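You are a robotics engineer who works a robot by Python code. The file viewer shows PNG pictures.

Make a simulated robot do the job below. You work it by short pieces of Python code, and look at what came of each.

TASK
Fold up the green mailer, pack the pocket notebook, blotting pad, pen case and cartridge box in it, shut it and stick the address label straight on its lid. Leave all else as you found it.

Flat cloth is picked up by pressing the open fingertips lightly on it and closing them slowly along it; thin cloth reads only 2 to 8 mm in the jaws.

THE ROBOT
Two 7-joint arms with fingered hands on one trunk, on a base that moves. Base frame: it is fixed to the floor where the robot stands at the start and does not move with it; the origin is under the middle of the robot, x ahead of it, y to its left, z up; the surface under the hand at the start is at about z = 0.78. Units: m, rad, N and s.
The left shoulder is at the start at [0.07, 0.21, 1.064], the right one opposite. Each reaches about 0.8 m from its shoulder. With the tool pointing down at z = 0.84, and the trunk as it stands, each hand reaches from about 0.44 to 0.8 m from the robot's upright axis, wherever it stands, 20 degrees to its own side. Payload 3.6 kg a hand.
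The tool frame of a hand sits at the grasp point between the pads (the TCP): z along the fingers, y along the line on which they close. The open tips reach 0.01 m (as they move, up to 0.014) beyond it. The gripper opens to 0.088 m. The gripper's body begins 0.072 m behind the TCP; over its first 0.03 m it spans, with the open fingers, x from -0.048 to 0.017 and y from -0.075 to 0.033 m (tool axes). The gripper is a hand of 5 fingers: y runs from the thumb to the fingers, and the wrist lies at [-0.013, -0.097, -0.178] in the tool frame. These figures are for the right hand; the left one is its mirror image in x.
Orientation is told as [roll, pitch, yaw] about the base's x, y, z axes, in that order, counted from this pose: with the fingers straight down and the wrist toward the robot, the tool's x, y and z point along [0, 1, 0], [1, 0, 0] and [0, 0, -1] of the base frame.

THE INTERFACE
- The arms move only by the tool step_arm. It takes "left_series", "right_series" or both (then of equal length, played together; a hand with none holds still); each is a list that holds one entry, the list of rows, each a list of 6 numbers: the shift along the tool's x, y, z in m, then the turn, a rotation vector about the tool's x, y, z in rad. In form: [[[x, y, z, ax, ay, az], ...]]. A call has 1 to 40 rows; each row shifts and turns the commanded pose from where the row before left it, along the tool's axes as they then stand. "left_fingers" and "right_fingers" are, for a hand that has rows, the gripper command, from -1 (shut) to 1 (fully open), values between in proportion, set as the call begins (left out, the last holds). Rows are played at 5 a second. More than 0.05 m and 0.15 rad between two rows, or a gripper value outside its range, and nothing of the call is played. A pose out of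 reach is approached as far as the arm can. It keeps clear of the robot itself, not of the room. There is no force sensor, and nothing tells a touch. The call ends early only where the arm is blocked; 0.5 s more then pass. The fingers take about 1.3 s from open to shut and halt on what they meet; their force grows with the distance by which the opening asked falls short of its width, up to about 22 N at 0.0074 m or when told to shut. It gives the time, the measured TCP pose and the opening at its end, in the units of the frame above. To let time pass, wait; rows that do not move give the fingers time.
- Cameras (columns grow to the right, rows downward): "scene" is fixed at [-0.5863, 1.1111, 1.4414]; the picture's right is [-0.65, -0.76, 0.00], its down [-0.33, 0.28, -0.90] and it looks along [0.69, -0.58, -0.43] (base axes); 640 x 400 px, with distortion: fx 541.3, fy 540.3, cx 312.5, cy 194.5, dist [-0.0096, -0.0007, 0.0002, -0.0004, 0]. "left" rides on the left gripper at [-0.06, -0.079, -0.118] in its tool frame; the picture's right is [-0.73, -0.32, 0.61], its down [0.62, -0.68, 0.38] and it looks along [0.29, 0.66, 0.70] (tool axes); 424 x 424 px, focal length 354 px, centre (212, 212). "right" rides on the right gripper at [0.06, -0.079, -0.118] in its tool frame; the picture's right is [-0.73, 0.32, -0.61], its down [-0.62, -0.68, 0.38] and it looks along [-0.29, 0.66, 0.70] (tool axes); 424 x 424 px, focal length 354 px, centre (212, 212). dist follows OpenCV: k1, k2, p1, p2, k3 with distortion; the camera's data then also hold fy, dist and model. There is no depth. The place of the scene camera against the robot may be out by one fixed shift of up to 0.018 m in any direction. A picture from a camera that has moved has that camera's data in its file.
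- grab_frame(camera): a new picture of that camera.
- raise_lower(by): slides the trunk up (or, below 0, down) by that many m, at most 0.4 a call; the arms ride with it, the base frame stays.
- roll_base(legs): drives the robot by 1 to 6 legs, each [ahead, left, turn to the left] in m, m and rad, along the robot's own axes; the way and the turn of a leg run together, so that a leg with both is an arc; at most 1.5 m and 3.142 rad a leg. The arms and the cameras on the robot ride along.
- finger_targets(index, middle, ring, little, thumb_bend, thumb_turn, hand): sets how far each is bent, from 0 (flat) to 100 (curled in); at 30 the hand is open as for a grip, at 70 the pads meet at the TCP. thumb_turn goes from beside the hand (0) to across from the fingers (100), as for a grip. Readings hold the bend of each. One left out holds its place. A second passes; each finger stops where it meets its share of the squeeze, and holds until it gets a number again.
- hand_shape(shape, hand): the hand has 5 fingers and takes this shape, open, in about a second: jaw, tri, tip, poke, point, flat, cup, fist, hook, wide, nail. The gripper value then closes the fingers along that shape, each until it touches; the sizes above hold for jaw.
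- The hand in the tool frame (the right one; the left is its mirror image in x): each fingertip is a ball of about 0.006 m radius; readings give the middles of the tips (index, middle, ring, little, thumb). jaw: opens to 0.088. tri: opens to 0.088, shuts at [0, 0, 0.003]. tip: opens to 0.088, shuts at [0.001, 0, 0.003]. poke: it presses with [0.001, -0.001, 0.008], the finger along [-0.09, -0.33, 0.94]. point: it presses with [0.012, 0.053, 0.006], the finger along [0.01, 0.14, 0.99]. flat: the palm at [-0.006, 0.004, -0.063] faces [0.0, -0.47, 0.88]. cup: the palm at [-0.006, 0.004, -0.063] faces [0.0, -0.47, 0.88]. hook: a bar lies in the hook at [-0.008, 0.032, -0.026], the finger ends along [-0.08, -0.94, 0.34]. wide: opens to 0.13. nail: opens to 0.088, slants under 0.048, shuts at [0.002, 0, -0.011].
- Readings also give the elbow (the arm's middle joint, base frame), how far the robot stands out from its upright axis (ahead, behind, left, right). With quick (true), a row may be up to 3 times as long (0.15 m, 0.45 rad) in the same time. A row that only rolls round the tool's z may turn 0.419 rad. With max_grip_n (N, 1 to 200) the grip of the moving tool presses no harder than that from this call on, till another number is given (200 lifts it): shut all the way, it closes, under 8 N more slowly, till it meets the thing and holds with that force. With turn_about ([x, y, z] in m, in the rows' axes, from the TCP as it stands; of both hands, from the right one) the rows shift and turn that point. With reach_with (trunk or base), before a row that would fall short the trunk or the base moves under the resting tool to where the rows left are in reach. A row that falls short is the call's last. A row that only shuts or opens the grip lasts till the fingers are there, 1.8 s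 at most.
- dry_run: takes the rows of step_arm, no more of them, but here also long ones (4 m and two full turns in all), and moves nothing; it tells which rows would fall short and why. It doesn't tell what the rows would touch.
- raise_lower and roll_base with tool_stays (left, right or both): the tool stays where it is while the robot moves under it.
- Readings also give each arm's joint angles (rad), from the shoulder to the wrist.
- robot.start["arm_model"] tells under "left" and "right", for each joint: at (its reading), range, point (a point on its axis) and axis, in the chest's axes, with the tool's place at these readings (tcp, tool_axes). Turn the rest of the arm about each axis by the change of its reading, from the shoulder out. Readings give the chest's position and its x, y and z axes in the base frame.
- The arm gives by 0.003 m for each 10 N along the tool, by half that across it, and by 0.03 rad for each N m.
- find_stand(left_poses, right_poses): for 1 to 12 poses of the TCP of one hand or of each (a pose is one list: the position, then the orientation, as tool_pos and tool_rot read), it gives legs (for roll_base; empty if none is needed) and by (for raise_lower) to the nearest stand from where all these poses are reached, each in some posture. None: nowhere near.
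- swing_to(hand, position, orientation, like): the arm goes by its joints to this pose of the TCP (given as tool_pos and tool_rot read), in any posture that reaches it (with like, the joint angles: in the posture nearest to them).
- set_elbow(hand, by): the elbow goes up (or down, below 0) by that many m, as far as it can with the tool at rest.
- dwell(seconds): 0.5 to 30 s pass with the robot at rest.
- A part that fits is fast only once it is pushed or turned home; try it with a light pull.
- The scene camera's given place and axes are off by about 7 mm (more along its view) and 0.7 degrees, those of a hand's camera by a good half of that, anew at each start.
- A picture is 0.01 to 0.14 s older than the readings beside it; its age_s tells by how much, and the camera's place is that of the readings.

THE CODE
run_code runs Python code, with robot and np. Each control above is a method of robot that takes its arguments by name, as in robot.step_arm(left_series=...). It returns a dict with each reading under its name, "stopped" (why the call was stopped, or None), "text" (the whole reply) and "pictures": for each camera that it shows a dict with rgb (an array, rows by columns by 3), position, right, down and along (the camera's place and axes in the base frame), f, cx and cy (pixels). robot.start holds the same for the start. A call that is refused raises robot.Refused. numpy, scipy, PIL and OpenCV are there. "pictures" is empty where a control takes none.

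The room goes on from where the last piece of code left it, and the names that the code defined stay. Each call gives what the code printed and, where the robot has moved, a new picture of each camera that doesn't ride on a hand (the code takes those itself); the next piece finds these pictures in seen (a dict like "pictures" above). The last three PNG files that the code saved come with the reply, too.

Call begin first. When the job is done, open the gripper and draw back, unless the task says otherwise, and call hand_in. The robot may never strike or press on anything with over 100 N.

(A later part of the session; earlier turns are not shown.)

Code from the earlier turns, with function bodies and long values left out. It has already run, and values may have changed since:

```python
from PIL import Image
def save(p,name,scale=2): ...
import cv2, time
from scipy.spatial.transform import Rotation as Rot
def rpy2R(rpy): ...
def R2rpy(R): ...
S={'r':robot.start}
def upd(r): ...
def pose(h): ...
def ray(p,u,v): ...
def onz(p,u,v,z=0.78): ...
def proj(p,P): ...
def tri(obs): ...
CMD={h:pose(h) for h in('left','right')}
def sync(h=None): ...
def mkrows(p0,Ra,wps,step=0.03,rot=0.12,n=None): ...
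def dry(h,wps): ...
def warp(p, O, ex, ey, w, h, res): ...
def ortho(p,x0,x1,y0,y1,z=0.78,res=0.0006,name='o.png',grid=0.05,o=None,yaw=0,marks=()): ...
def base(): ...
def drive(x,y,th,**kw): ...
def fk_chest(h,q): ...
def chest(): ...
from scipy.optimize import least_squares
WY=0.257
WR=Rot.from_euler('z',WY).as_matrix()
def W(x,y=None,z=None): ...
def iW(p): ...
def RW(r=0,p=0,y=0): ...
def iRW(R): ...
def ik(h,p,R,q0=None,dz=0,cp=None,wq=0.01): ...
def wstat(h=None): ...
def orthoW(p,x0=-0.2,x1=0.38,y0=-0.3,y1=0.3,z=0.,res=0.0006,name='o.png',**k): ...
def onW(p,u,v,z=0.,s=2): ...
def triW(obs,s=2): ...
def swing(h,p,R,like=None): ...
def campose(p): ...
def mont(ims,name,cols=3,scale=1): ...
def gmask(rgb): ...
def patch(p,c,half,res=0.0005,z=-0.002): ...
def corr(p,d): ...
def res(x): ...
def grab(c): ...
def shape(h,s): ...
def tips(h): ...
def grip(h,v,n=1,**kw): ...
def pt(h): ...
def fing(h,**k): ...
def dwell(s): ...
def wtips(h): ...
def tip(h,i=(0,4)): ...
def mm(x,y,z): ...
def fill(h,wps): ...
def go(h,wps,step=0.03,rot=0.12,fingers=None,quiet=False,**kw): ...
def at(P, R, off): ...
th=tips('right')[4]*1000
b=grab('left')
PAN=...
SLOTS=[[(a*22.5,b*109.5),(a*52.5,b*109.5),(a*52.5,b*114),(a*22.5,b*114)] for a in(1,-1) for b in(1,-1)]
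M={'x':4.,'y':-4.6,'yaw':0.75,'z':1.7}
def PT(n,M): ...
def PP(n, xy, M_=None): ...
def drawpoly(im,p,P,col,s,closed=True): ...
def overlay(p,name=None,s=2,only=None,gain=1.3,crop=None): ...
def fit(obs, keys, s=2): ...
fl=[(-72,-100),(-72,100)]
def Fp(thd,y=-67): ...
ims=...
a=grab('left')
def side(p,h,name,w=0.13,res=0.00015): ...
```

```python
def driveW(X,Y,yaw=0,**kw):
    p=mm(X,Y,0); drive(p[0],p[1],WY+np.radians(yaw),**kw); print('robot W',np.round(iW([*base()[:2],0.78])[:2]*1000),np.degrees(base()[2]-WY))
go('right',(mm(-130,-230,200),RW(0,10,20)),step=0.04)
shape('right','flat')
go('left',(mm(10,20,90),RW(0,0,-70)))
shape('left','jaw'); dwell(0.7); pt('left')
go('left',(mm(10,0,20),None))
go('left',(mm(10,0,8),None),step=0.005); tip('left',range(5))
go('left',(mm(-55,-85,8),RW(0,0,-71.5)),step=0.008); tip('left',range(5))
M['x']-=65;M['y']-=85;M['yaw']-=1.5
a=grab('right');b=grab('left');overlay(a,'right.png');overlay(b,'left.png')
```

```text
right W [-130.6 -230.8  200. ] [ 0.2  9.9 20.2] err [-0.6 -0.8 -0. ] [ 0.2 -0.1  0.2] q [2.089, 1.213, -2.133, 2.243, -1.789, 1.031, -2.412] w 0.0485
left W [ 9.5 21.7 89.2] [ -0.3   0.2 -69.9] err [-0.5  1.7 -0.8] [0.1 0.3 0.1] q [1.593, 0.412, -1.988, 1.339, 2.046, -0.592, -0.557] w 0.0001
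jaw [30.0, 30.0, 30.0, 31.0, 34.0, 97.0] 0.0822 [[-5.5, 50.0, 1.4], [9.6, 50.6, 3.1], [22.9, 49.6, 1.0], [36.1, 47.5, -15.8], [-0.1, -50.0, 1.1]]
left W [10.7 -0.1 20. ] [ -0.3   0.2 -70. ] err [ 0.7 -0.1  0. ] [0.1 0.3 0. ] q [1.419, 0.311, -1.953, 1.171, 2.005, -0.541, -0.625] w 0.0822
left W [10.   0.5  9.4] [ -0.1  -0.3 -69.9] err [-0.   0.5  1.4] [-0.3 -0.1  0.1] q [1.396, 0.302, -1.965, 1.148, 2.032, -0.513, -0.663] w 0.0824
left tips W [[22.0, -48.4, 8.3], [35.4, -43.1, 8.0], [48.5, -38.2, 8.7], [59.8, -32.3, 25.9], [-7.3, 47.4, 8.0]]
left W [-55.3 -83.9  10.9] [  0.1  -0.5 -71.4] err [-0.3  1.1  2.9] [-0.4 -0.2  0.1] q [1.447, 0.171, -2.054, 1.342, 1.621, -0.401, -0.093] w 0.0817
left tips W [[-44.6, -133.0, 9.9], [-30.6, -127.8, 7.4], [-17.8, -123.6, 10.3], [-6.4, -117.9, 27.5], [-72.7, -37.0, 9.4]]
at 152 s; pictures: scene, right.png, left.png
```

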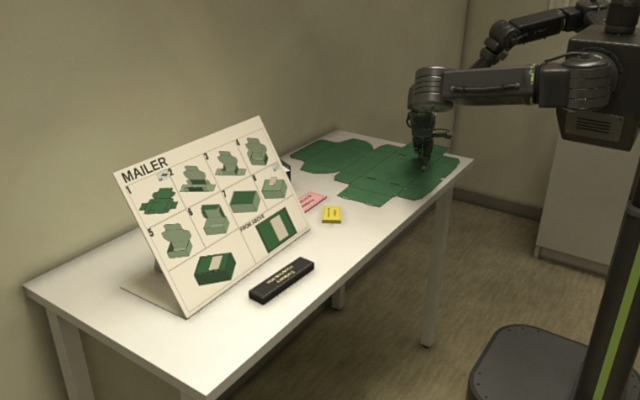

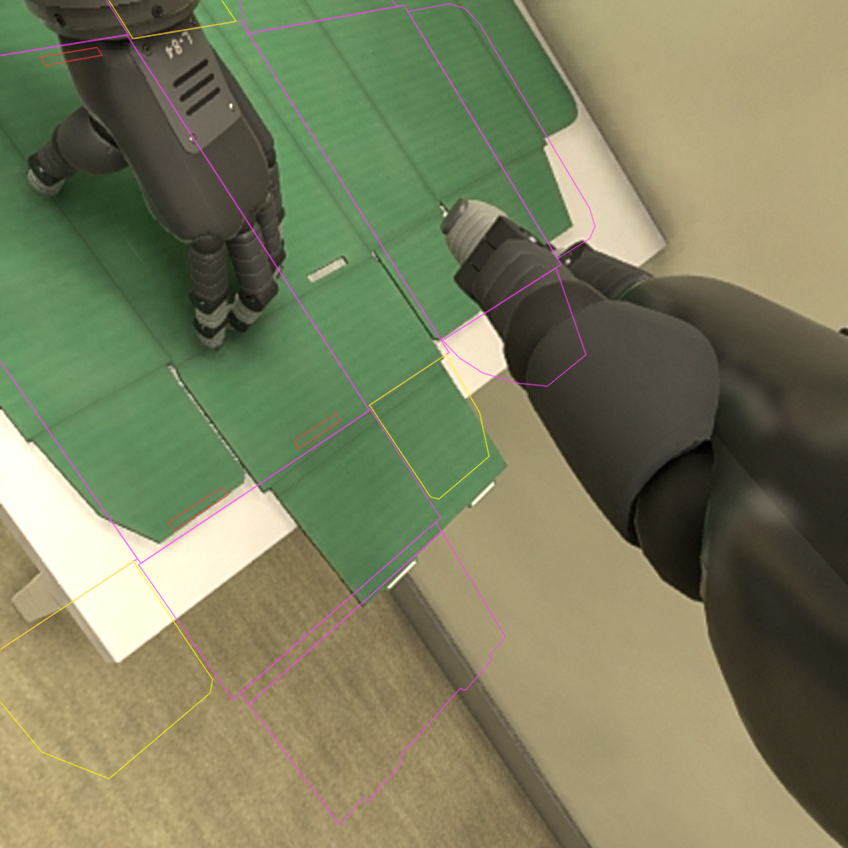

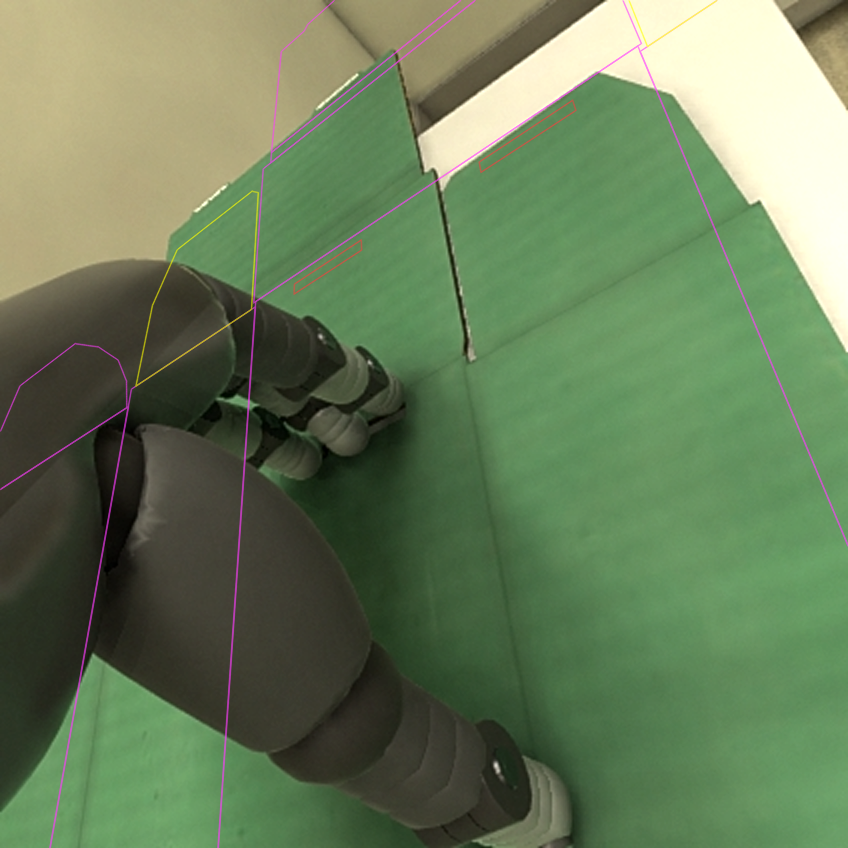

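```python
fit([(a,'base',(37.5,-111.7),327,268),(a,'iR',(-66,-268.5),362,604),(a,'iR',(66,-268.5),507,465),(a,'eFR',(-127.5,-182),160,542),(b,'F',(-144,-115.5),760,203),(b,'iR',(-66,-268.5),395,51),(b,'eFR',(-127.5,-182),599,72)],['x','y','yaw'])
go('left',(mm(-40,-40,60),None))
fing('left',index=15,middle=10,ring=15,little=15,thumb_bend=30,thumb_turn=10); dwell(1); pt('left')
off=tips('left')[:3].mean(0)*1000
Rl=RW(0,0,-70)
go('left',at((20,10,30),Rl,off)); tip('left',range(5))
```

```text
{'x': 1.2, 'y': -15.8, 'yaw': 2.9} res [-0.2  0.9  1.   1.1 -0.4 -0.4 -0.5  1.9  0.   0.8 -1.7  0.2  1.2  1.1]
left W [-39.9 -39.7  59.5] [ -0.1   0.2 -71.7] err [ 0.1  0.3 -0.5] [ 0.2  0.1 -0.2] q [1.524, 0.332, -1.976, 1.463, 1.707, -0.51, -0.208] w 0.0828
fingers [14.0, 10.0, 15.0, 16.0, 30.0, 30.0] 0.1151 [[-6.7, 67.5, -6.8], [8.9, 77.9, -5.7], [24.6, 68.5, -7.0], [40.0, 56.0, -22.1], [-77.3, -38.9, -33.5]]
left W [-13.7  74.5  23.3] [ -0.2   0.1 -70.4] err [-0.9  0.6 -0.2] [ 0.   0.2 -0.4] q [1.388, 0.571, -1.868, 1.396, 1.878, -0.581, -0.632] w 0.1201
left tips W [[2.7, 8.7, 30.0], [20.9, 4.2, 28.8], [32.5, 18.3, 30.1], [44.8, 34.0, 45.8], [-106.1, 72.4, 79.2]]
at 160 s; pictures: scene
```

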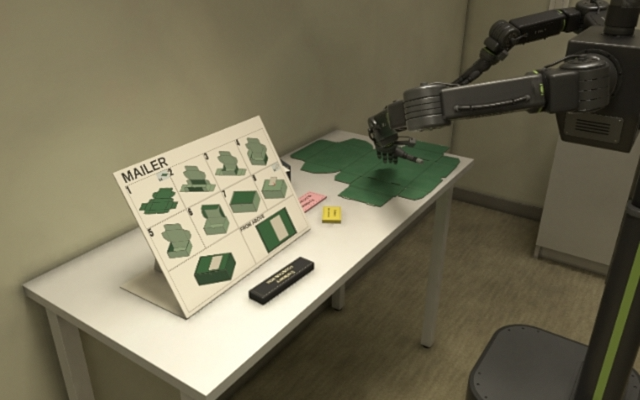

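```python
go('left',[at((60,-10,25),Rl,off),at((60,-10,12),Rl,off)])
go('left',at((60,-10,5),Rl,off),step=0.004); tip('left',range(3))
go('left',at((35,-40,5),Rl,off),step=0.005); tip('left',range(3))
M['x']-=25;M['y']-=30
a=grab('right');b=grab('left');overlay(a,'right.png');overlay(b,'left.png')
```

```text
left W [25.  55.7  5.2] [ -0.1   0.  -69.9] err [-2.2  1.7 -0.3] [-0.   0.1  0.1] q [1.299, 0.408, -1.778, 1.089, 1.979, -0.651, -0.813] w 0.1201
left W [27.6 54.2 -1.1] [  0.   -0.5 -70. ] err [0.4 0.2 0.4] [-0.4 -0.2  0. ] q [1.279, 0.401, -1.766, 1.073, 1.981, -0.644, -0.833] w 0.1202
left tips W [[44.4, -11.5, 6.2], [63.1, -16.0, 6.9], [74.3, -1.3, 7.8]]
left W [ 2.8 24.2 -1.5] [  0.   -0.7 -69.8] err [ 0.6  0.2 -0. ] [-0.6 -0.2  0.2] q [1.316, 0.387, -1.859, 1.197, 1.899, -0.539, -0.651] w 0.1201
left tips W [[19.0, -42.8, 5.8], [38.1, -48.0, 9.2], [49.7, -31.1, 7.7]]
at 164 s; pictures: scene, right.png, left.png
```

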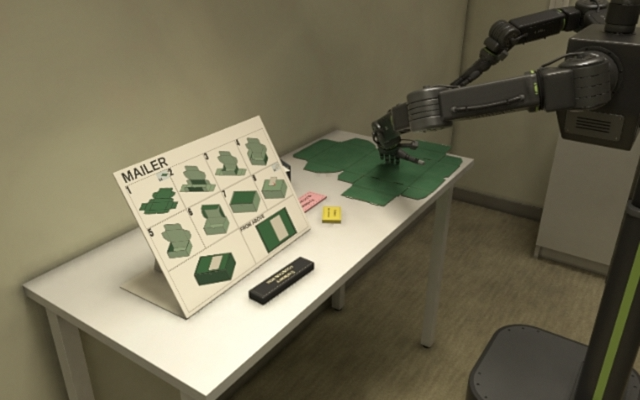

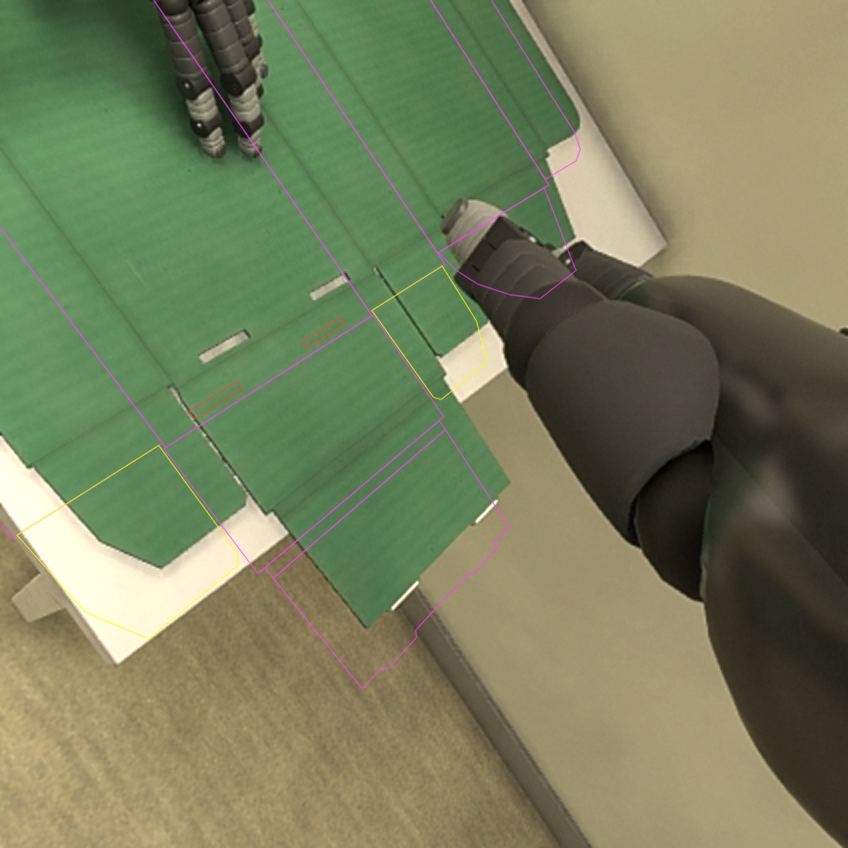

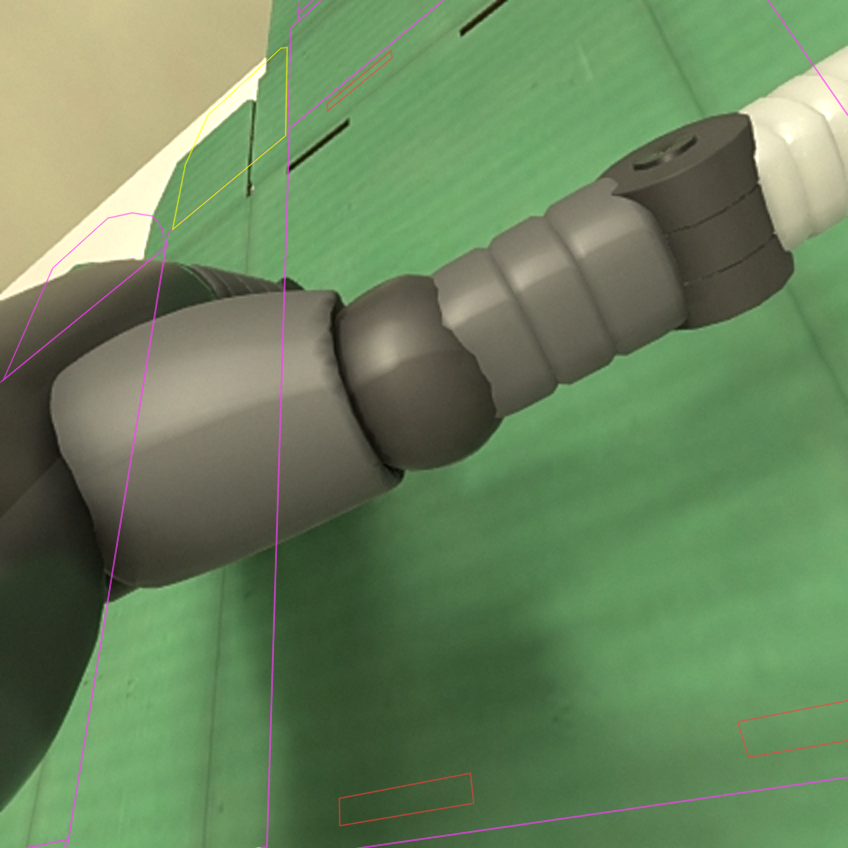

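```python
fit([(a,'base',(37.5,-111.7),330,286),(a,'base',(-37.5,-111.7),224,346),(a,'iR',(-66,-268.5),368,628),(a,'iR',(66,-268.5),510,483),(a,'eFR',(-127.5,-182),163,567)],['x','y','yaw'])
go('left',at((35,-40,-1),Rl,off),step=0.004); tip('left',range(3))
go('left',at((15,-60,-1),Rl,off),step=0.005); tip('left',range(3))
M['x']-=20;M['y']-=20
a=grab('right');overlay(a,'right.png')
```

```text
{'x': -2.8, 'y': -25.0, 'yaw': 2.7} res [ 0.2  0.3  1.2 -0.2 -0.4 -0.4  0.1 -0.9 -0.8  0.9]
left W [ 1.4 21.1 -2.4] [  0.2  -1.5 -70.1] err [-0.8 -2.8  5.1] [-1.3 -0.7 -0.1] q [1.3, 0.387, -1.845, 1.192, 1.904, -0.532, -0.677] w 0.1202
left tips W [[17.6, -44.1, 7.3], [39.7, -48.1, 5.4], [46.4, -33.9, 6.6]]
left W [-17.7   3.3  -3.5] [  0.2  -1.4 -69.6] err [ 0.  -0.6  4. ] [-1.3 -0.7  0.4] q [1.337, 0.379, -1.92, 1.288, 1.805, -0.459, -0.497] w 0.1199
left tips W [[-2.2, -64.6, 6.6], [19.6, -66.3, 7.2], [30.0, -49.7, 6.5]]
at 167 s; pictures: scene, right.png
```

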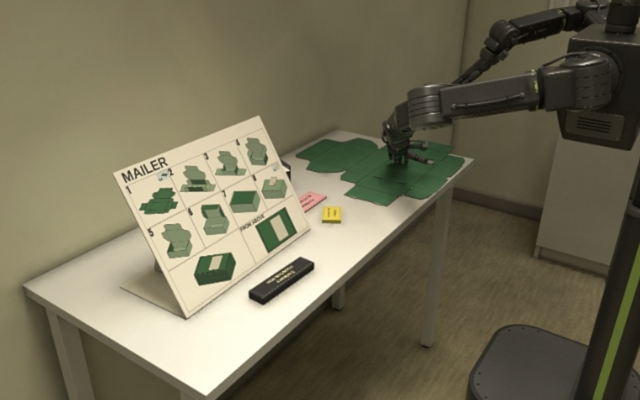

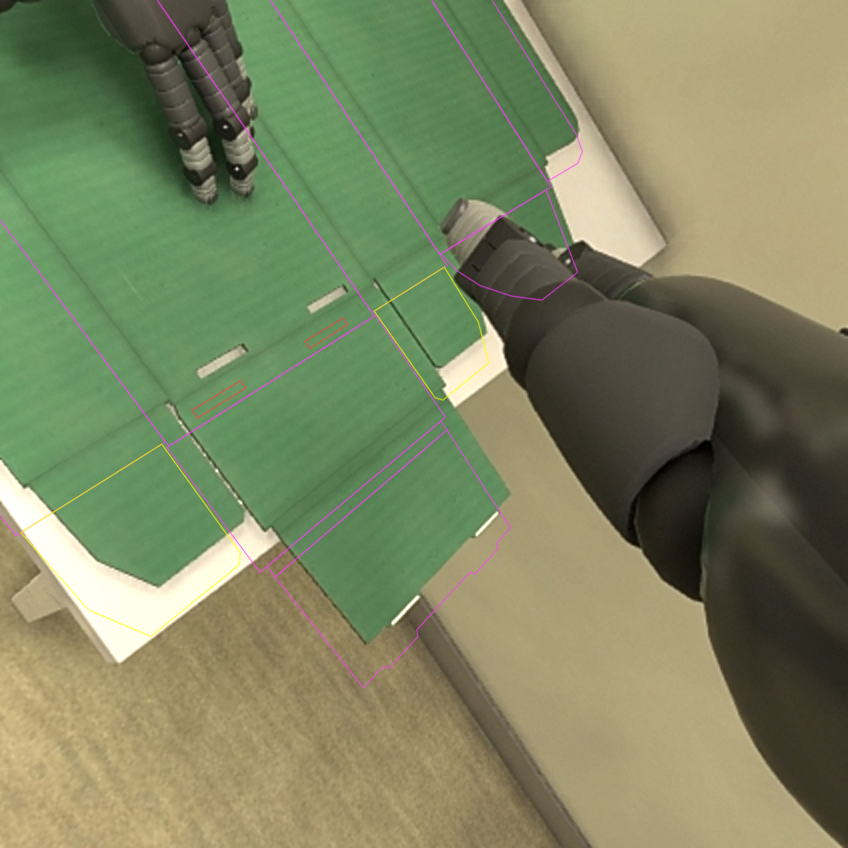

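```python
fit([(a,'base',(37.5,-111.7),328,298),(a,'base',(-37.5,-111.7),222,361),(a,'iR',(-66,-268.5),366,643),(a,'iR',(66,-268.5),510,494),(a,'eFR',(-127.5,-182),159,586)],['x','y','yaw'])
def go2(wl,wr,step=0.03,rot=0.12,quiet=False,**kw):
    wl=fill('left',wl); wr=fill('right',wr); assert len(wl)==len(wr)
    L=[];Rr=[]; cl=CMD['left']; cr=CMD['right']
    for a_,b_ in zip(wl,wr):
        n=max(len(mkrows(*cl,[a_],step,rot)),len(mkrows(*cr,[b_],step,rot)))
        L+=mkrows(*cl,[a_],n=n); Rr+=mkrows(*cr,[b_],n=n); cl=a_;cr=b_
    for i in range(0,len(L),40):
        r=upd(robot.step_arm(left_series=[L[i:i+40]],right_series=[Rr[i:i+40]],**kw))
        if r['stopped']:
            print('STOPPED',r['stopped']); CMD['left']=cl;CMD['right']=cr; wstat(); sync(); raise RuntimeError('stopped')
    CMD['left']=cl;CMD['right']=cr
    if not quiet: wstat()
go('left',at((15,-40,70),Rl,off))
shape('left','point');shape('right','point');dwell(1);pt('left');pt('right')
ol=tips('left')[0]*1000; orr=tips('right')[0]*1000
pl=PP('base',(80,235)); pr=PP('base',(82,-235)); print(pl,pr)
Rl=RW(0,-10,-10);Rr=RW(0,-10,10)
go2(at((pl[0],pl[1],50),Rl,ol),at((pr[0],pr[1],50),Rr,orr),step=0.04)
go2(at((pl[0],pl[1],12),Rl,ol),at((pr[0],pr[1],12),Rr,orr),step=0.02); tip('left',[0]);tip('right',[0])
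a=grab('right');b=grab('left');overlay(a,'right.png');overlay(b,'left.png')
```

```text
{'x': -9.8, 'y': -29.2, 'yaw': 2.9} res [ 0.   0.4  0.8 -0.5 -0.1 -0.  -0.3 -0.5 -0.4  0.5]
left W [-18.1  22.4  64.4] [  0.   -0.1 -69.8] err [-0.3 -1.5  0.9] [-0.1 -0.   0.2] q [1.496, 0.476, -1.925, 1.452, 1.806, -0.555, -0.405] w 0.1198
point [29.0, 100.0, 100.0, 100.0, 99.0, 87.0] 0.0001 [[-10.4, 49.0, 2.5], [8.5, -5.3, -47.5], [20.5, -7.7, -52.1], [30.5, -8.6, -56.2], [-15.9, 26.1, -22.2]]
point [29.0, 100.0, 100.0, 99.0, 98.0, 87.0] 0.0 [[12.0, 53.1, 0.7], [-8.5, -5.5, -47.9], [-21.3, -7.9, -52.8], [-30.5, -8.9, -56.5], [14.9, 26.5, -22.4]]
[ 58.1565 209.5615   1.7   ] [  84.0482 -259.7291    1.7   ]
left W [ 11.  230.4  44.7] [ -0.2 -10.  -10.1] err [-1.   2.1  0.7] [-0.2  0.  -0.1] q [1.257, 0.969, -1.733, 1.752, 0.48, -0.668, 1.199] w 0.0001
right W [  34.7 -282.3   39. ] [ 0.2 -9.9 10.2] err [ 0.2 -1.6 -2.5] [0.1 0.2 0.2] q [1.442, 0.977, -1.991, 1.6, -2.581, 0.449, -1.934] w 0.0
left W [ 12.2 229.1   6.1] [ -0.1 -10.  -10.3] err [0.2 0.9 0.1] [-0.1 -0.  -0.3] q [1.178, 0.922, -1.74, 1.672, 0.37, -0.616, 1.276] w 0.0001
right W [  35.9 -280.9    2.6] [  0.1 -10.1  10.2] err [ 1.4 -0.3 -0.9] [ 0.1 -0.1  0.2] q [1.312, 0.935, -1.929, 1.51, -2.7, 0.407, -1.861] w 0.0
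left tips W [[58.3, 210.2, 12.2]]
right tips W [[85.3, -259.9, 11.2]]
at 175 s; pictures: scene, right.png, left.png
```

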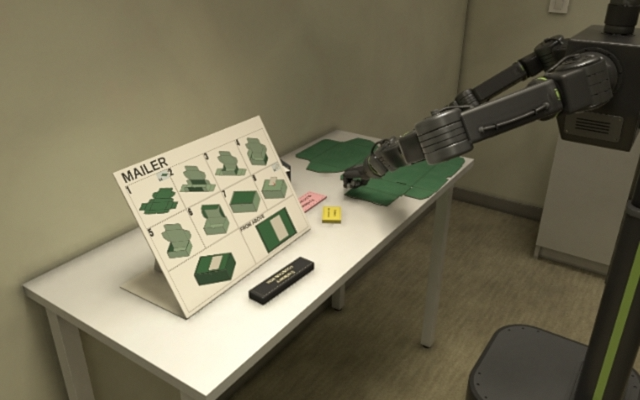

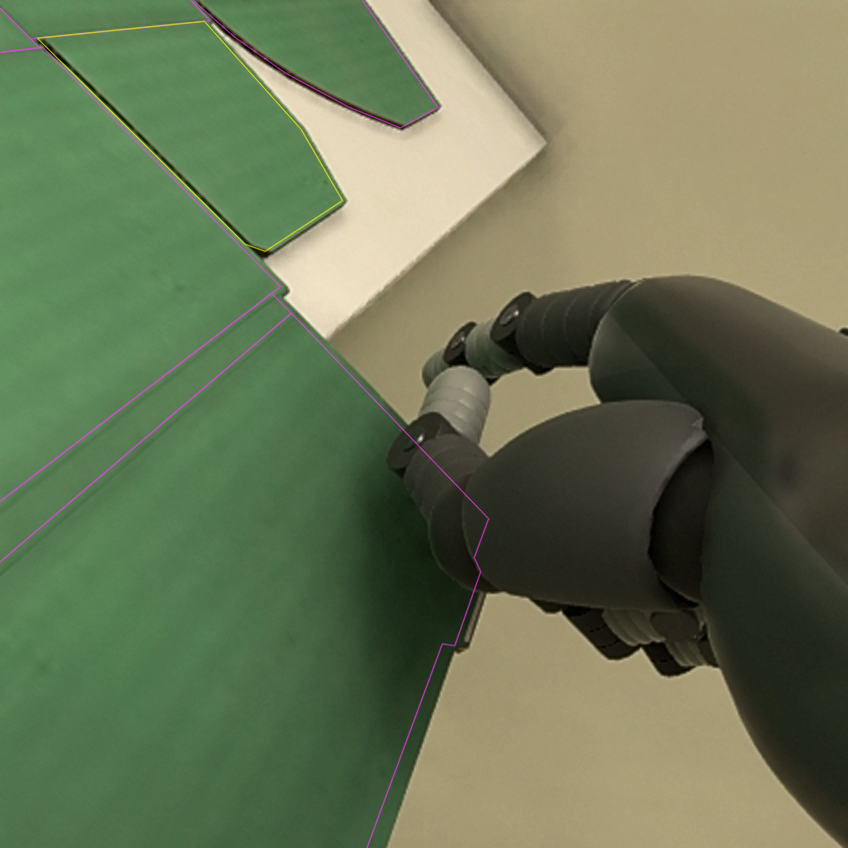

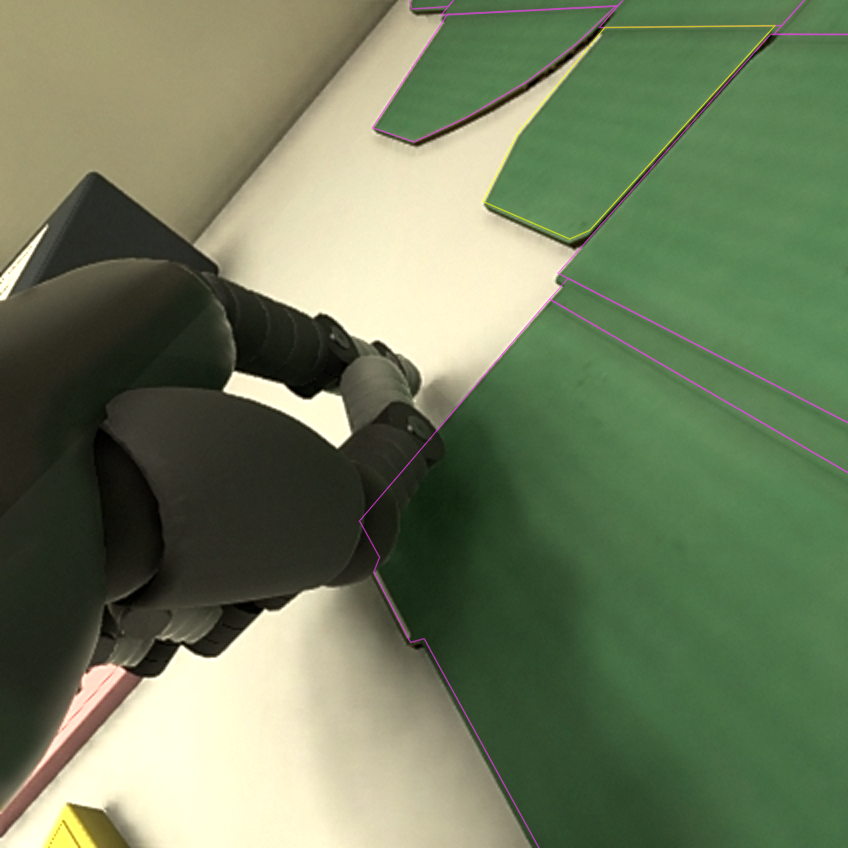

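```python
Rl=RW(0,0,-10);Rr=RW(0,12,10)
go2(at((pl[0],pl[1],6),Rl,ol),at((pr[0],pr[1],2),Rr,orr),step=0.004); tip('left',[0]);tip('right',[0])
Mt=dict(M,x=-55,yaw=0.7)
ql=PP('base',(67.3+2.6,235),Mt); qr=PP('base',(67.3+6,-235),Mt); print(ql,qr)
go2(at((ql[0],ql[1],6),Rl,ol),at((qr[0],qr[1],2),Rr,orr),step=0.005); tip('left',[0]);tip('right',[0])
M.update(Mt)
a=grab('right');b=grab('left');overlay(a,'right.png');overlay(b,'left.png')
```

```text
left W [ 11.  228.4   9.2] [ 0.1  0.1 -9.9] err [-0.7  0.1  0.7] [0.1 0.  0.1] q [1.321, 0.857, -1.847, 1.602, 0.756, -0.672, 1.044] w 0.0001
right W [  34.7 -282.7   12.7] [ 0.2 12.  10.1] err [-0.4 -2.2 -1. ] [0.2 0.  0.1] q [1.557, 0.737, -2.164, 1.279, -1.63, 0.585, -2.648] w 0.0
left tips W [[57.5, 209.8, 6.6]]
right tips W [[83.6, -261.8, 1.0]]
[ 12.0238 206.6347   1.7   ] [  21.1655 -263.2887    1.7   ]
left W [-34.  225.9   7.3] [ 0.1  0.1 -9.9] err [ 0.4  0.5 -1.2] [0.1 0.  0.1] q [1.274, 0.948, -1.843, 1.782, 0.597, -0.733, 1.176] w 0.0001
right W [ -28.1 -284.4   13.2] [ 0.2 11.9 10. ] err [-0.4 -0.3 -0.5] [ 0.2 -0.1 -0.1] q [1.545, 0.927, -2.131, 1.599, -1.97, 0.632, -2.37] w 0.0
left tips W [[15.6, 205.1, 7.3]]
right tips W [[20.9, -263.6, 1.6]]
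at 179 s; pictures: scene, right.png, left.png
```

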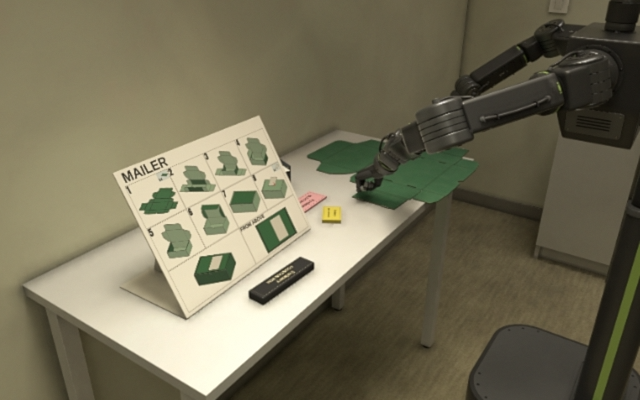

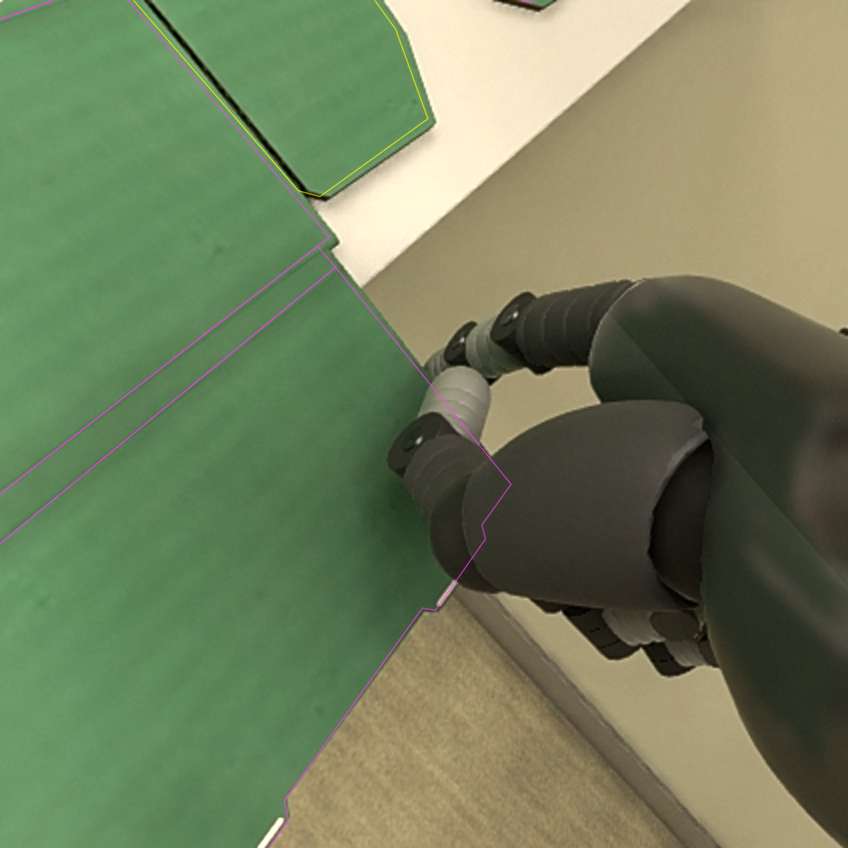

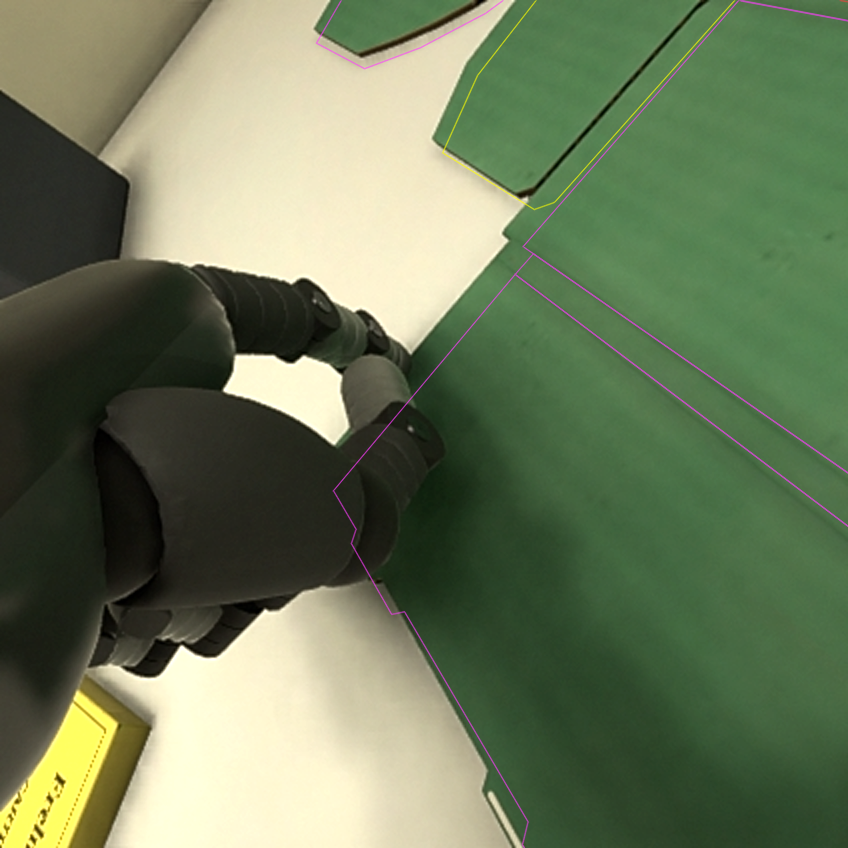

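```python
fit([(a,'eBR',(127.5,-182),436,122),(a,'oR',(73,-191),339,243),(b,'eBL',(127.5,182),433,139),(b,'oL',(73,191),503,235),(b,'dL',(204,171),361,53)],['x','y','yaw'])
go2([at((ql[0]+8,ql[1],12),Rl,ol),at((ql[0]+8,ql[1]-20,110),Rl,ol)],[at((qr[0]+8,qr[1],8),Rr,orr),at((qr[0]+8,qr[1],130),Rr,orr)])
driveW(-630,-30)
shape('left','jaw');shape('right','flat');dwell(1);pt('left');pt('right')
go('left',[(mm(-15,20,90),RW(0,0,-80)),(mm(-15,20,20),None)],step=0.04)
go('left',(mm(-15,20,7),None),step=0.005); tip('left',range(5))
om=tips('right')[1]*1000; Rr=RW(0,0,25)
for P in [(-230,-90,-25),(-182,-90,-25),(-130,-90,60),(-80,-90,50)]:
    k=ik('right',*at(P,Rr,om)); print(P,np.round(k['q'],2),'%.3f %.3f m%.2f'%(k['ep'],k['er'],k['margin']),k['elbow'],k['wrist'])
```

```text
{'x': -49.8, 'y': -28.8, 'yaw': -0.4} res [-0.3  0.2 -1.8 -2.7  0.3 -0.5  1.6 -3.   0.3  1.1]
left W [-27.4 206.2 114.3] [ 0.1  0.1 -9.9] err [-1.   0.8  1.8] [0.1 0.  0.1] q [1.51, 0.984, -1.799, 1.939, 0.862, -0.929, 1.059] w 0.0001
right W [ -19.8 -285.2  142.3] [ 0.2 11.9 10. ] err [ 0.  -1.1  0.6] [ 0.2 -0.1 -0.1] q [1.834, 1.019, -2.077, 1.73, -1.733, 0.897, -2.529] w 0.0
base [-0.1778 -0.2636  0.261 ] None
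robot W [-629.  -26.] 0.2291831180523295
jaw [32.0, 30.0, 30.0, 30.0, 30.0, 97.0] 0.0852 [[-4.9, 48.7, 1.5], [8.6, 49.6, 3.5], [23.5, 50.4, -0.6], [36.1, 47.5, -16.0], [-0.3, -49.9, 1.3]]
flat [1.0, 0.0, 0.0, 1.0, 32.0, 0.0] 0.0807 [[8.6, 80.1, -22.0], [-9.3, 89.1, -16.5], [-27.5, 81.4, -20.0], [-46.2, 62.2, -30.2], [33.6, 46.8, -38.2]]
left W [-14.6  19.9  19.3] [  0.1   0.3 -79.8] err [ 0.4 -0.1 -0.7] [0.3 0.  0.2] q [1.223, 0.283, -1.536, 0.817, 1.957, -0.923, -1.114] w 0.0852
left W [-13.8  20.5  11.4] [  0.3  -0.3 -79.8] err [1.2 0.5 4.4] [-0.2 -0.3  0.2] q [1.203, 0.267, -1.522, 0.782, 1.962, -0.918, -1.147] w 0.0855
left tips W [[-10.0, -28.3, 10.1], [3.4, -26.8, 8.2], [18.2, -25.0, 12.4], [30.0, -19.8, 27.8], [-23.0, 69.5, 9.8]]
(-230, -90, -25) [-0.31  0.45 -0.43  2.25 -2.86  1.12 -3.  ] 0.010 0.129 m0.00 [-0.6197 -0.3632  0.1104] [-0.3769 -0.2017  0.1364]
(-182, -90, -25) [ 0.32  0.77 -1.06  2.14 -2.86  1.09 -2.38] 0.006 0.080 m0.00 [-0.4701 -0.4365  0.165 ] [-0.3299 -0.1804  0.1433]
(-130, -90, 60) [ 1.2   0.84 -1.78  2.23 -2.71  1.08 -1.88] 0.000 0.000 m0.16 [-0.3489 -0.4494  0.2977] [-0.297  -0.1716  0.2213]
(-80, -90, 50) [ 1.21  0.78 -1.75  2.04 -2.62  0.97 -1.98] 0.000 0.000 m0.25 [-0.3369 -0.4365  0.2976] [-0.247  -0.1716  0.2113]
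at 190 s; pictures: scene
```

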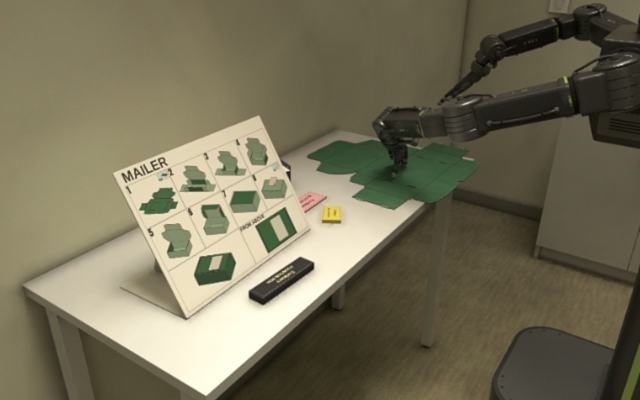

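```python
go('right',(mm(-120,-300,230),RW(0,10,20)),step=0.04)
q=np.array(S['r']['right_joint angles']); q2=q.copy(); q2[4]+=np.pi; q2[5]*=-1; q2[6]+=np.pi
k=ik('right',mm(-150,-280,230),RW(0,10,20),q0=q2); print(k)
swing('right',mm(-150,-280,230),RW(0,10,20),like=k['q'])
def chk(h,wps):
    q=None
    for p,R in wps:
        k=ik(h,p,R,q0=q); q=k['q']; print(np.round(iW(p)*1000),np.round(iRW(R)),np.round(k['q'],2),'%.3f %.3f m%.2f'%(k['ep'],k['er'],k['margin']),'el',np.round(k['elbow']*1000),'wr',np.round(k['wrist']*1000))
chk('right',[at(P,Rr,om) for P in [(-230,-90,60),(-230,-90,-25),(-182,-90,-25),(-130,-90,60),(-80,-90,50)]])
```

```text
right W [-122.8 -299.1  229.6] [ 0.1  9.8 19.8] err [-2.8  0.9 -0.4] [ 0.1 -0.2 -0.2] q [1.998, 1.15, -1.976, 1.925, -1.616, 1.066, -2.693] w 0.0807
{'q': array([ 1.8931,  1.1806, -1.8307,  2.047 ,  1.4521, -1.1434,  0.5571]), 'ep': np.float64(8.299905794286173e-06), 'er': np.float64(6.973328467800185e-05), 'margin': 0.2703356176937899, 'elbow': array([-0.4201, -0.5139,  0.4235]), 'wrist': array([-0.2064, -0.3139,  0.4218])}
right W [-150.2 -280.2  229.8] [ 0.3 10.1 19.9] err [-0.2 -0.2 -0.2] [ 0.2  0.2 -0.2] q [1.845, 1.197, -1.754, 2.053, 1.456, -1.178, 0.548] w 0.0807
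[-315. -119.   44.] [ 0.  0. 25.] [ 0.99  0.89 -1.78  2.51  0.2  -1.33  1.35] 0.002 0.003 m0.00 el [-382. -461.  258.] wr [-396. -171.  220.]
[-315. -119.  -41.] [ 0.  0. 25.] [ 0.28  0.83 -1.23  2.28 -0.01 -1.16  0.98] 0.000 0.000 m0.23 el [-488. -448.  165.] wr [-397. -172.  136.]
[-267. -119.  -41.] [ 0.  0. 25.] [ 0.5   0.82 -1.34  2.17  0.12 -1.1   1.02] 0.000 0.000 m0.31 el [-442. -445.  183.] wr [-349. -172.  136.]
[-215. -119.   44.] [ 0.  0. 25.] [ 1.16  0.84 -1.72  2.23  0.45 -1.1   1.22] 0.000 0.000 m0.28 el [-354. -451.  287.] wr [-297. -172.  221.]
[-165. -119.   34.] [ 0.  0. 25.] [ 1.13  0.79 -1.64  2.04  0.54 -1.01  1.09] 0.000 0.000 m0.40 el [-347. -439.  278.] wr [-247. -172.  211.]
at 194 s; pictures: scene
```

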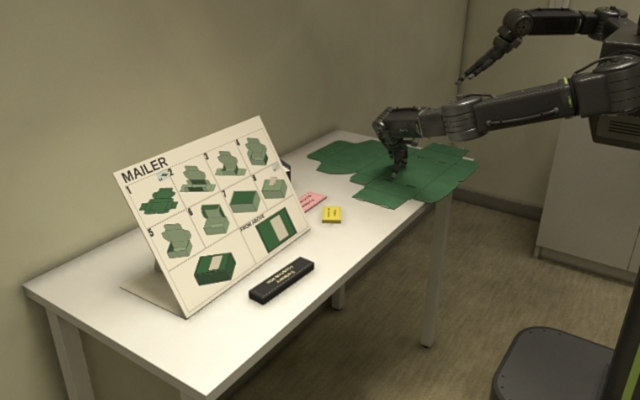

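```python
go('right',[at((-190,-130,70),Rr,om),at((-215,-90,25),Rr,om)],step=0.04)
go('right',[at((-215,-90,-24),Rr,om),at((-180,-90,-24),Rr,om)],step=0.012); tip('right',range(5))
a=grab('right')
def arc(n,xy,angs,R,off,d=-7.7,**o):
    return [at(PP(n,(*xy,d),{**M,**o,n:t}),R,off) for t in angs]
go('right',[at((-180,-90,-10),Rr,om)]+arc('F',(-130,-61),range(0,46,5),Rr,om),step=0.006); tip('right',[1]); M['F']=45
a2=grab('right');b=grab('left')
mont([overlay(a,s=1.5,only=['base']),overlay(a2,s=1.5),overlay(b,s=1.5)],'m.png')
```

```text
right W [-299.6 -116.8    9.1] [-0.2 -0.1 25.2] err [0.1 2.4 0.6] [-0.1 -0.2  0.2] q [1.124, 0.841, -1.991, 2.409, 0.124, -1.223, 1.491] w 0.0807
right W [-265.3 -119.8  -40.2] [-0.1 -0.1 25. ] err [-0.6 -0.6  0.3] [-0.  -0.1  0. ] q [1.089, 0.784, -2.005, 2.183, 0.093, -1.058, 1.506] w 0.0807
right tips W [[-196.4, -78.1, -18.0], [-180.6, -90.5, -23.5], [-179.9, -110.3, -20.0], [-190.3, -134.4, -11.7], [-237.2, -69.6, -1.9]]
right W [-254.3 -118.6   22. ] [-0.1 -0.1 25.1] err [-0.9 -0.4  1.2] [-0.1 -0.2  0.1] q [1.236, 0.833, -1.958, 2.314, 0.281, -1.115, 1.433] w 0.0807
right tips W [[-169.7, -89.2, 38.7]]
at 202 s; pictures: scene, m.png
```

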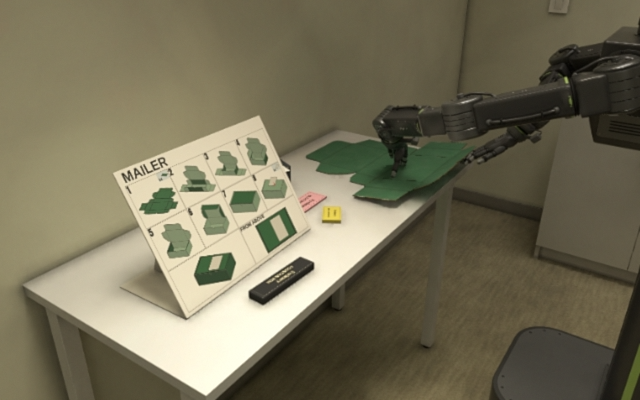

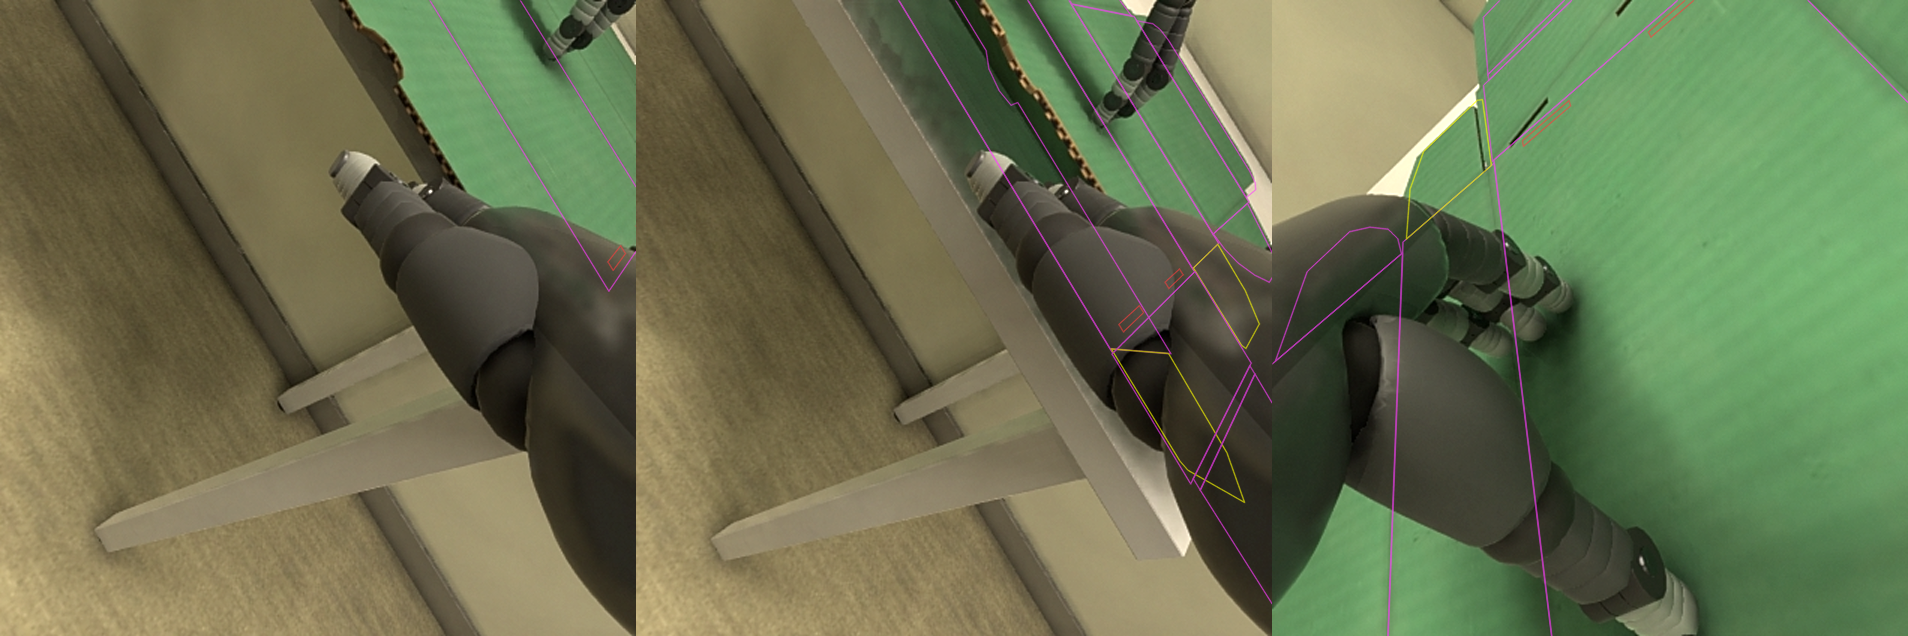

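```python
go('right',arc('F',(-130,-61),range(40,-1,-10),Rr,om)+[at((-180,-90,-22),Rr,om)],step=0.008,quiet=True)
go('left',[(mm(-15,20,30),None),(mm(-72,20,30),RW(0,0,-85)),(mm(-72,20,16),None)])
M['F']=0
a=grab('right');b=grab('left')
go('left',(mm(-72,20,6),None),step=0.005); tip('left',range(5))
b2=grab('left')
mont([overlay(a,s=1.5),overlay(b,s=1.5),overlay(b2,s=1.5)],'m.png')
```

```text
left W [-71.2  19.8  17.4] [  0.1  -0.1 -85.1] err [ 0.8 -0.2  1.4] [-0.1 -0.1 -0.1] q [1.236, 0.457, -1.625, 1.197, 1.911, -0.831, -0.993] w 0.0852
left W [-72.4  20.5  11.5] [  0.2  -0.7 -85. ] err [-0.4  0.5  5.5] [-0.7 -0.3 -0. ] q [1.215, 0.45, -1.613, 1.176, 1.915, -0.826, -1.019] w 0.0849
left tips W [[-73.0, -28.5, 10.6], [-58.9, -28.3, 8.7], [-44.6, -27.7, 12.8], [-32.4, -23.5, 28.2], [-76.4, 70.2, 9.7]]
at 207 s; pictures: scene, m.png
```

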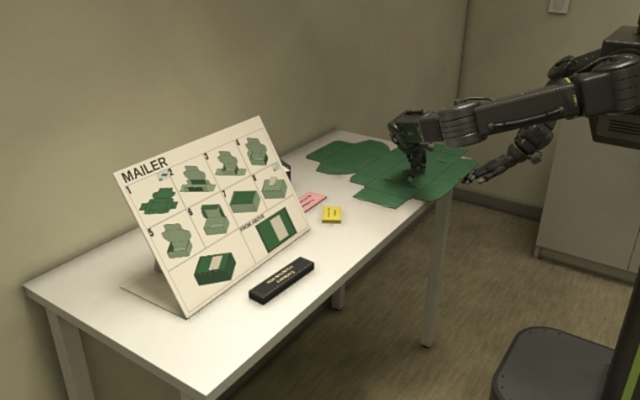

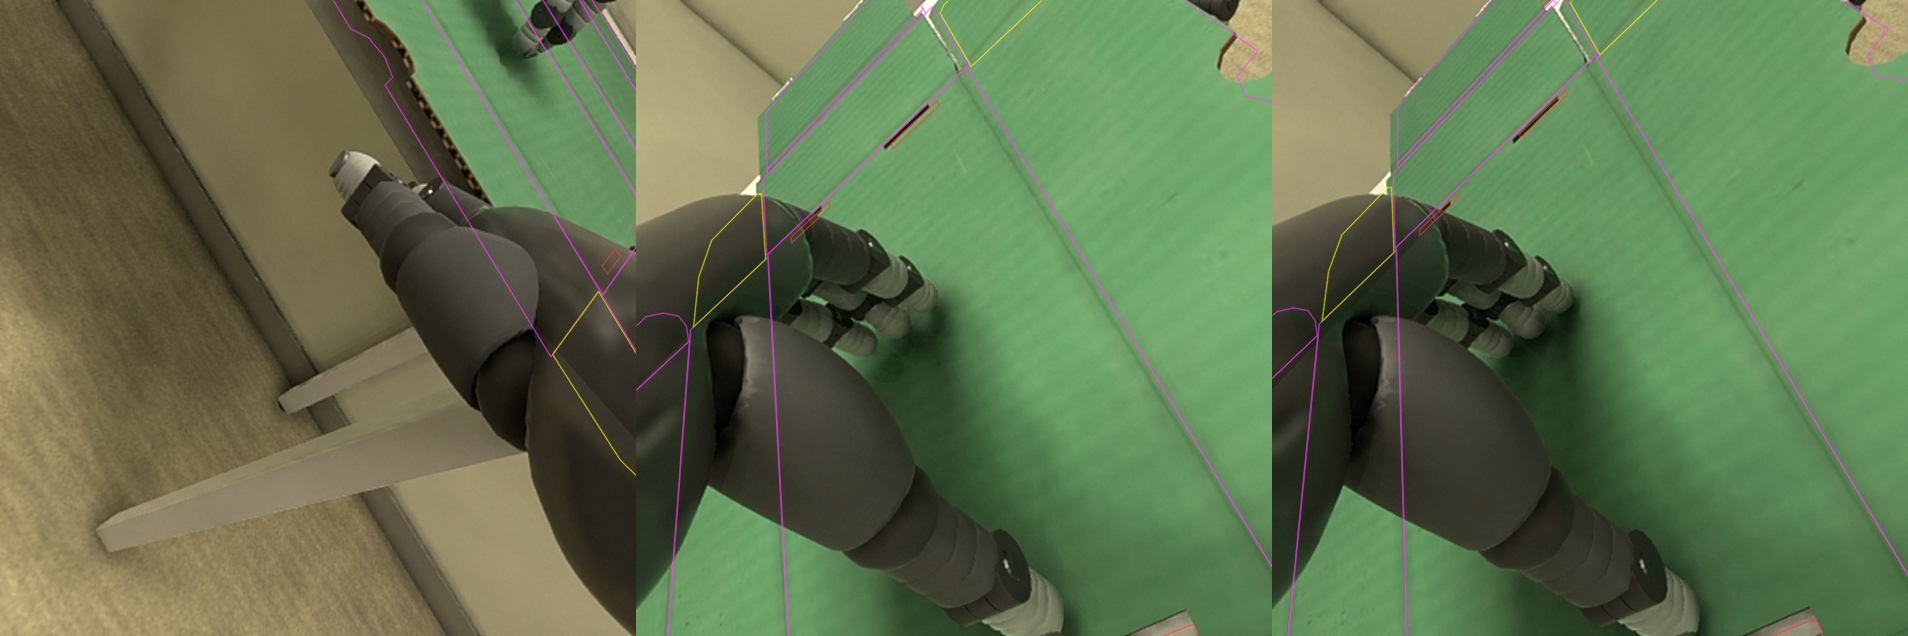

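```python
fit([(b2,'base',fl,(1600-1272),79),(b2,'base',fl,1908-1272,572),(b2,'base',(-22.5,-114),1514-1272,139)],['x','y','yaw'],s=1.5)
ims=[]
go('right',[at((-178,-90,-10),Rr,om)]+arc('F',(-130,-61),range(0,61,5),Rr,om),step=0.006); M['F']=60
ims+=[overlay(grab('right'),s=1.5),overlay(grab('left'),s=1.5)]
go('right',arc('F',(-130,-61),range(65,106,5),Rr,om),step=0.006); M['F']=105; wstat('left')
ims+=[overlay(grab('right'),s=1.5),overlay(grab('left'),s=1.5)]
mont(ims,'m.png',cols=2)
```

```text
{'x': -48.2, 'y': -28.2, 'yaw': 0.5} res [ 0.1 -0.  -0.1  0. ]
right W [-240.5 -120.    30.3] [ 0.2  0.5 25.2] err [-0.5 -0.6 -1.3] [-0.1  0.5  0.2] q [1.272, 0.834, -1.937, 2.297, 0.356, -1.091, 1.398] w 0.0807
right W [-196.9 -119.7   43.9] [ 0.2  0.  25. ] err [-0.2 -0.7  0.7] [0.2 0.1 0. ] q [1.347, 0.812, -1.915, 2.183, 0.475, -1.004, 1.323] w 0.0807
left W [-70.3  17.8  11.6] [  0.3  -1.  -85. ] err [ 1.7 -2.2  5.6] [-0.9 -0.4  0. ] q [1.211, 0.452, -1.609, 1.175, 1.918, -0.822, -1.023] w 0.0787
at 213 s; pictures: scene, m.png
```

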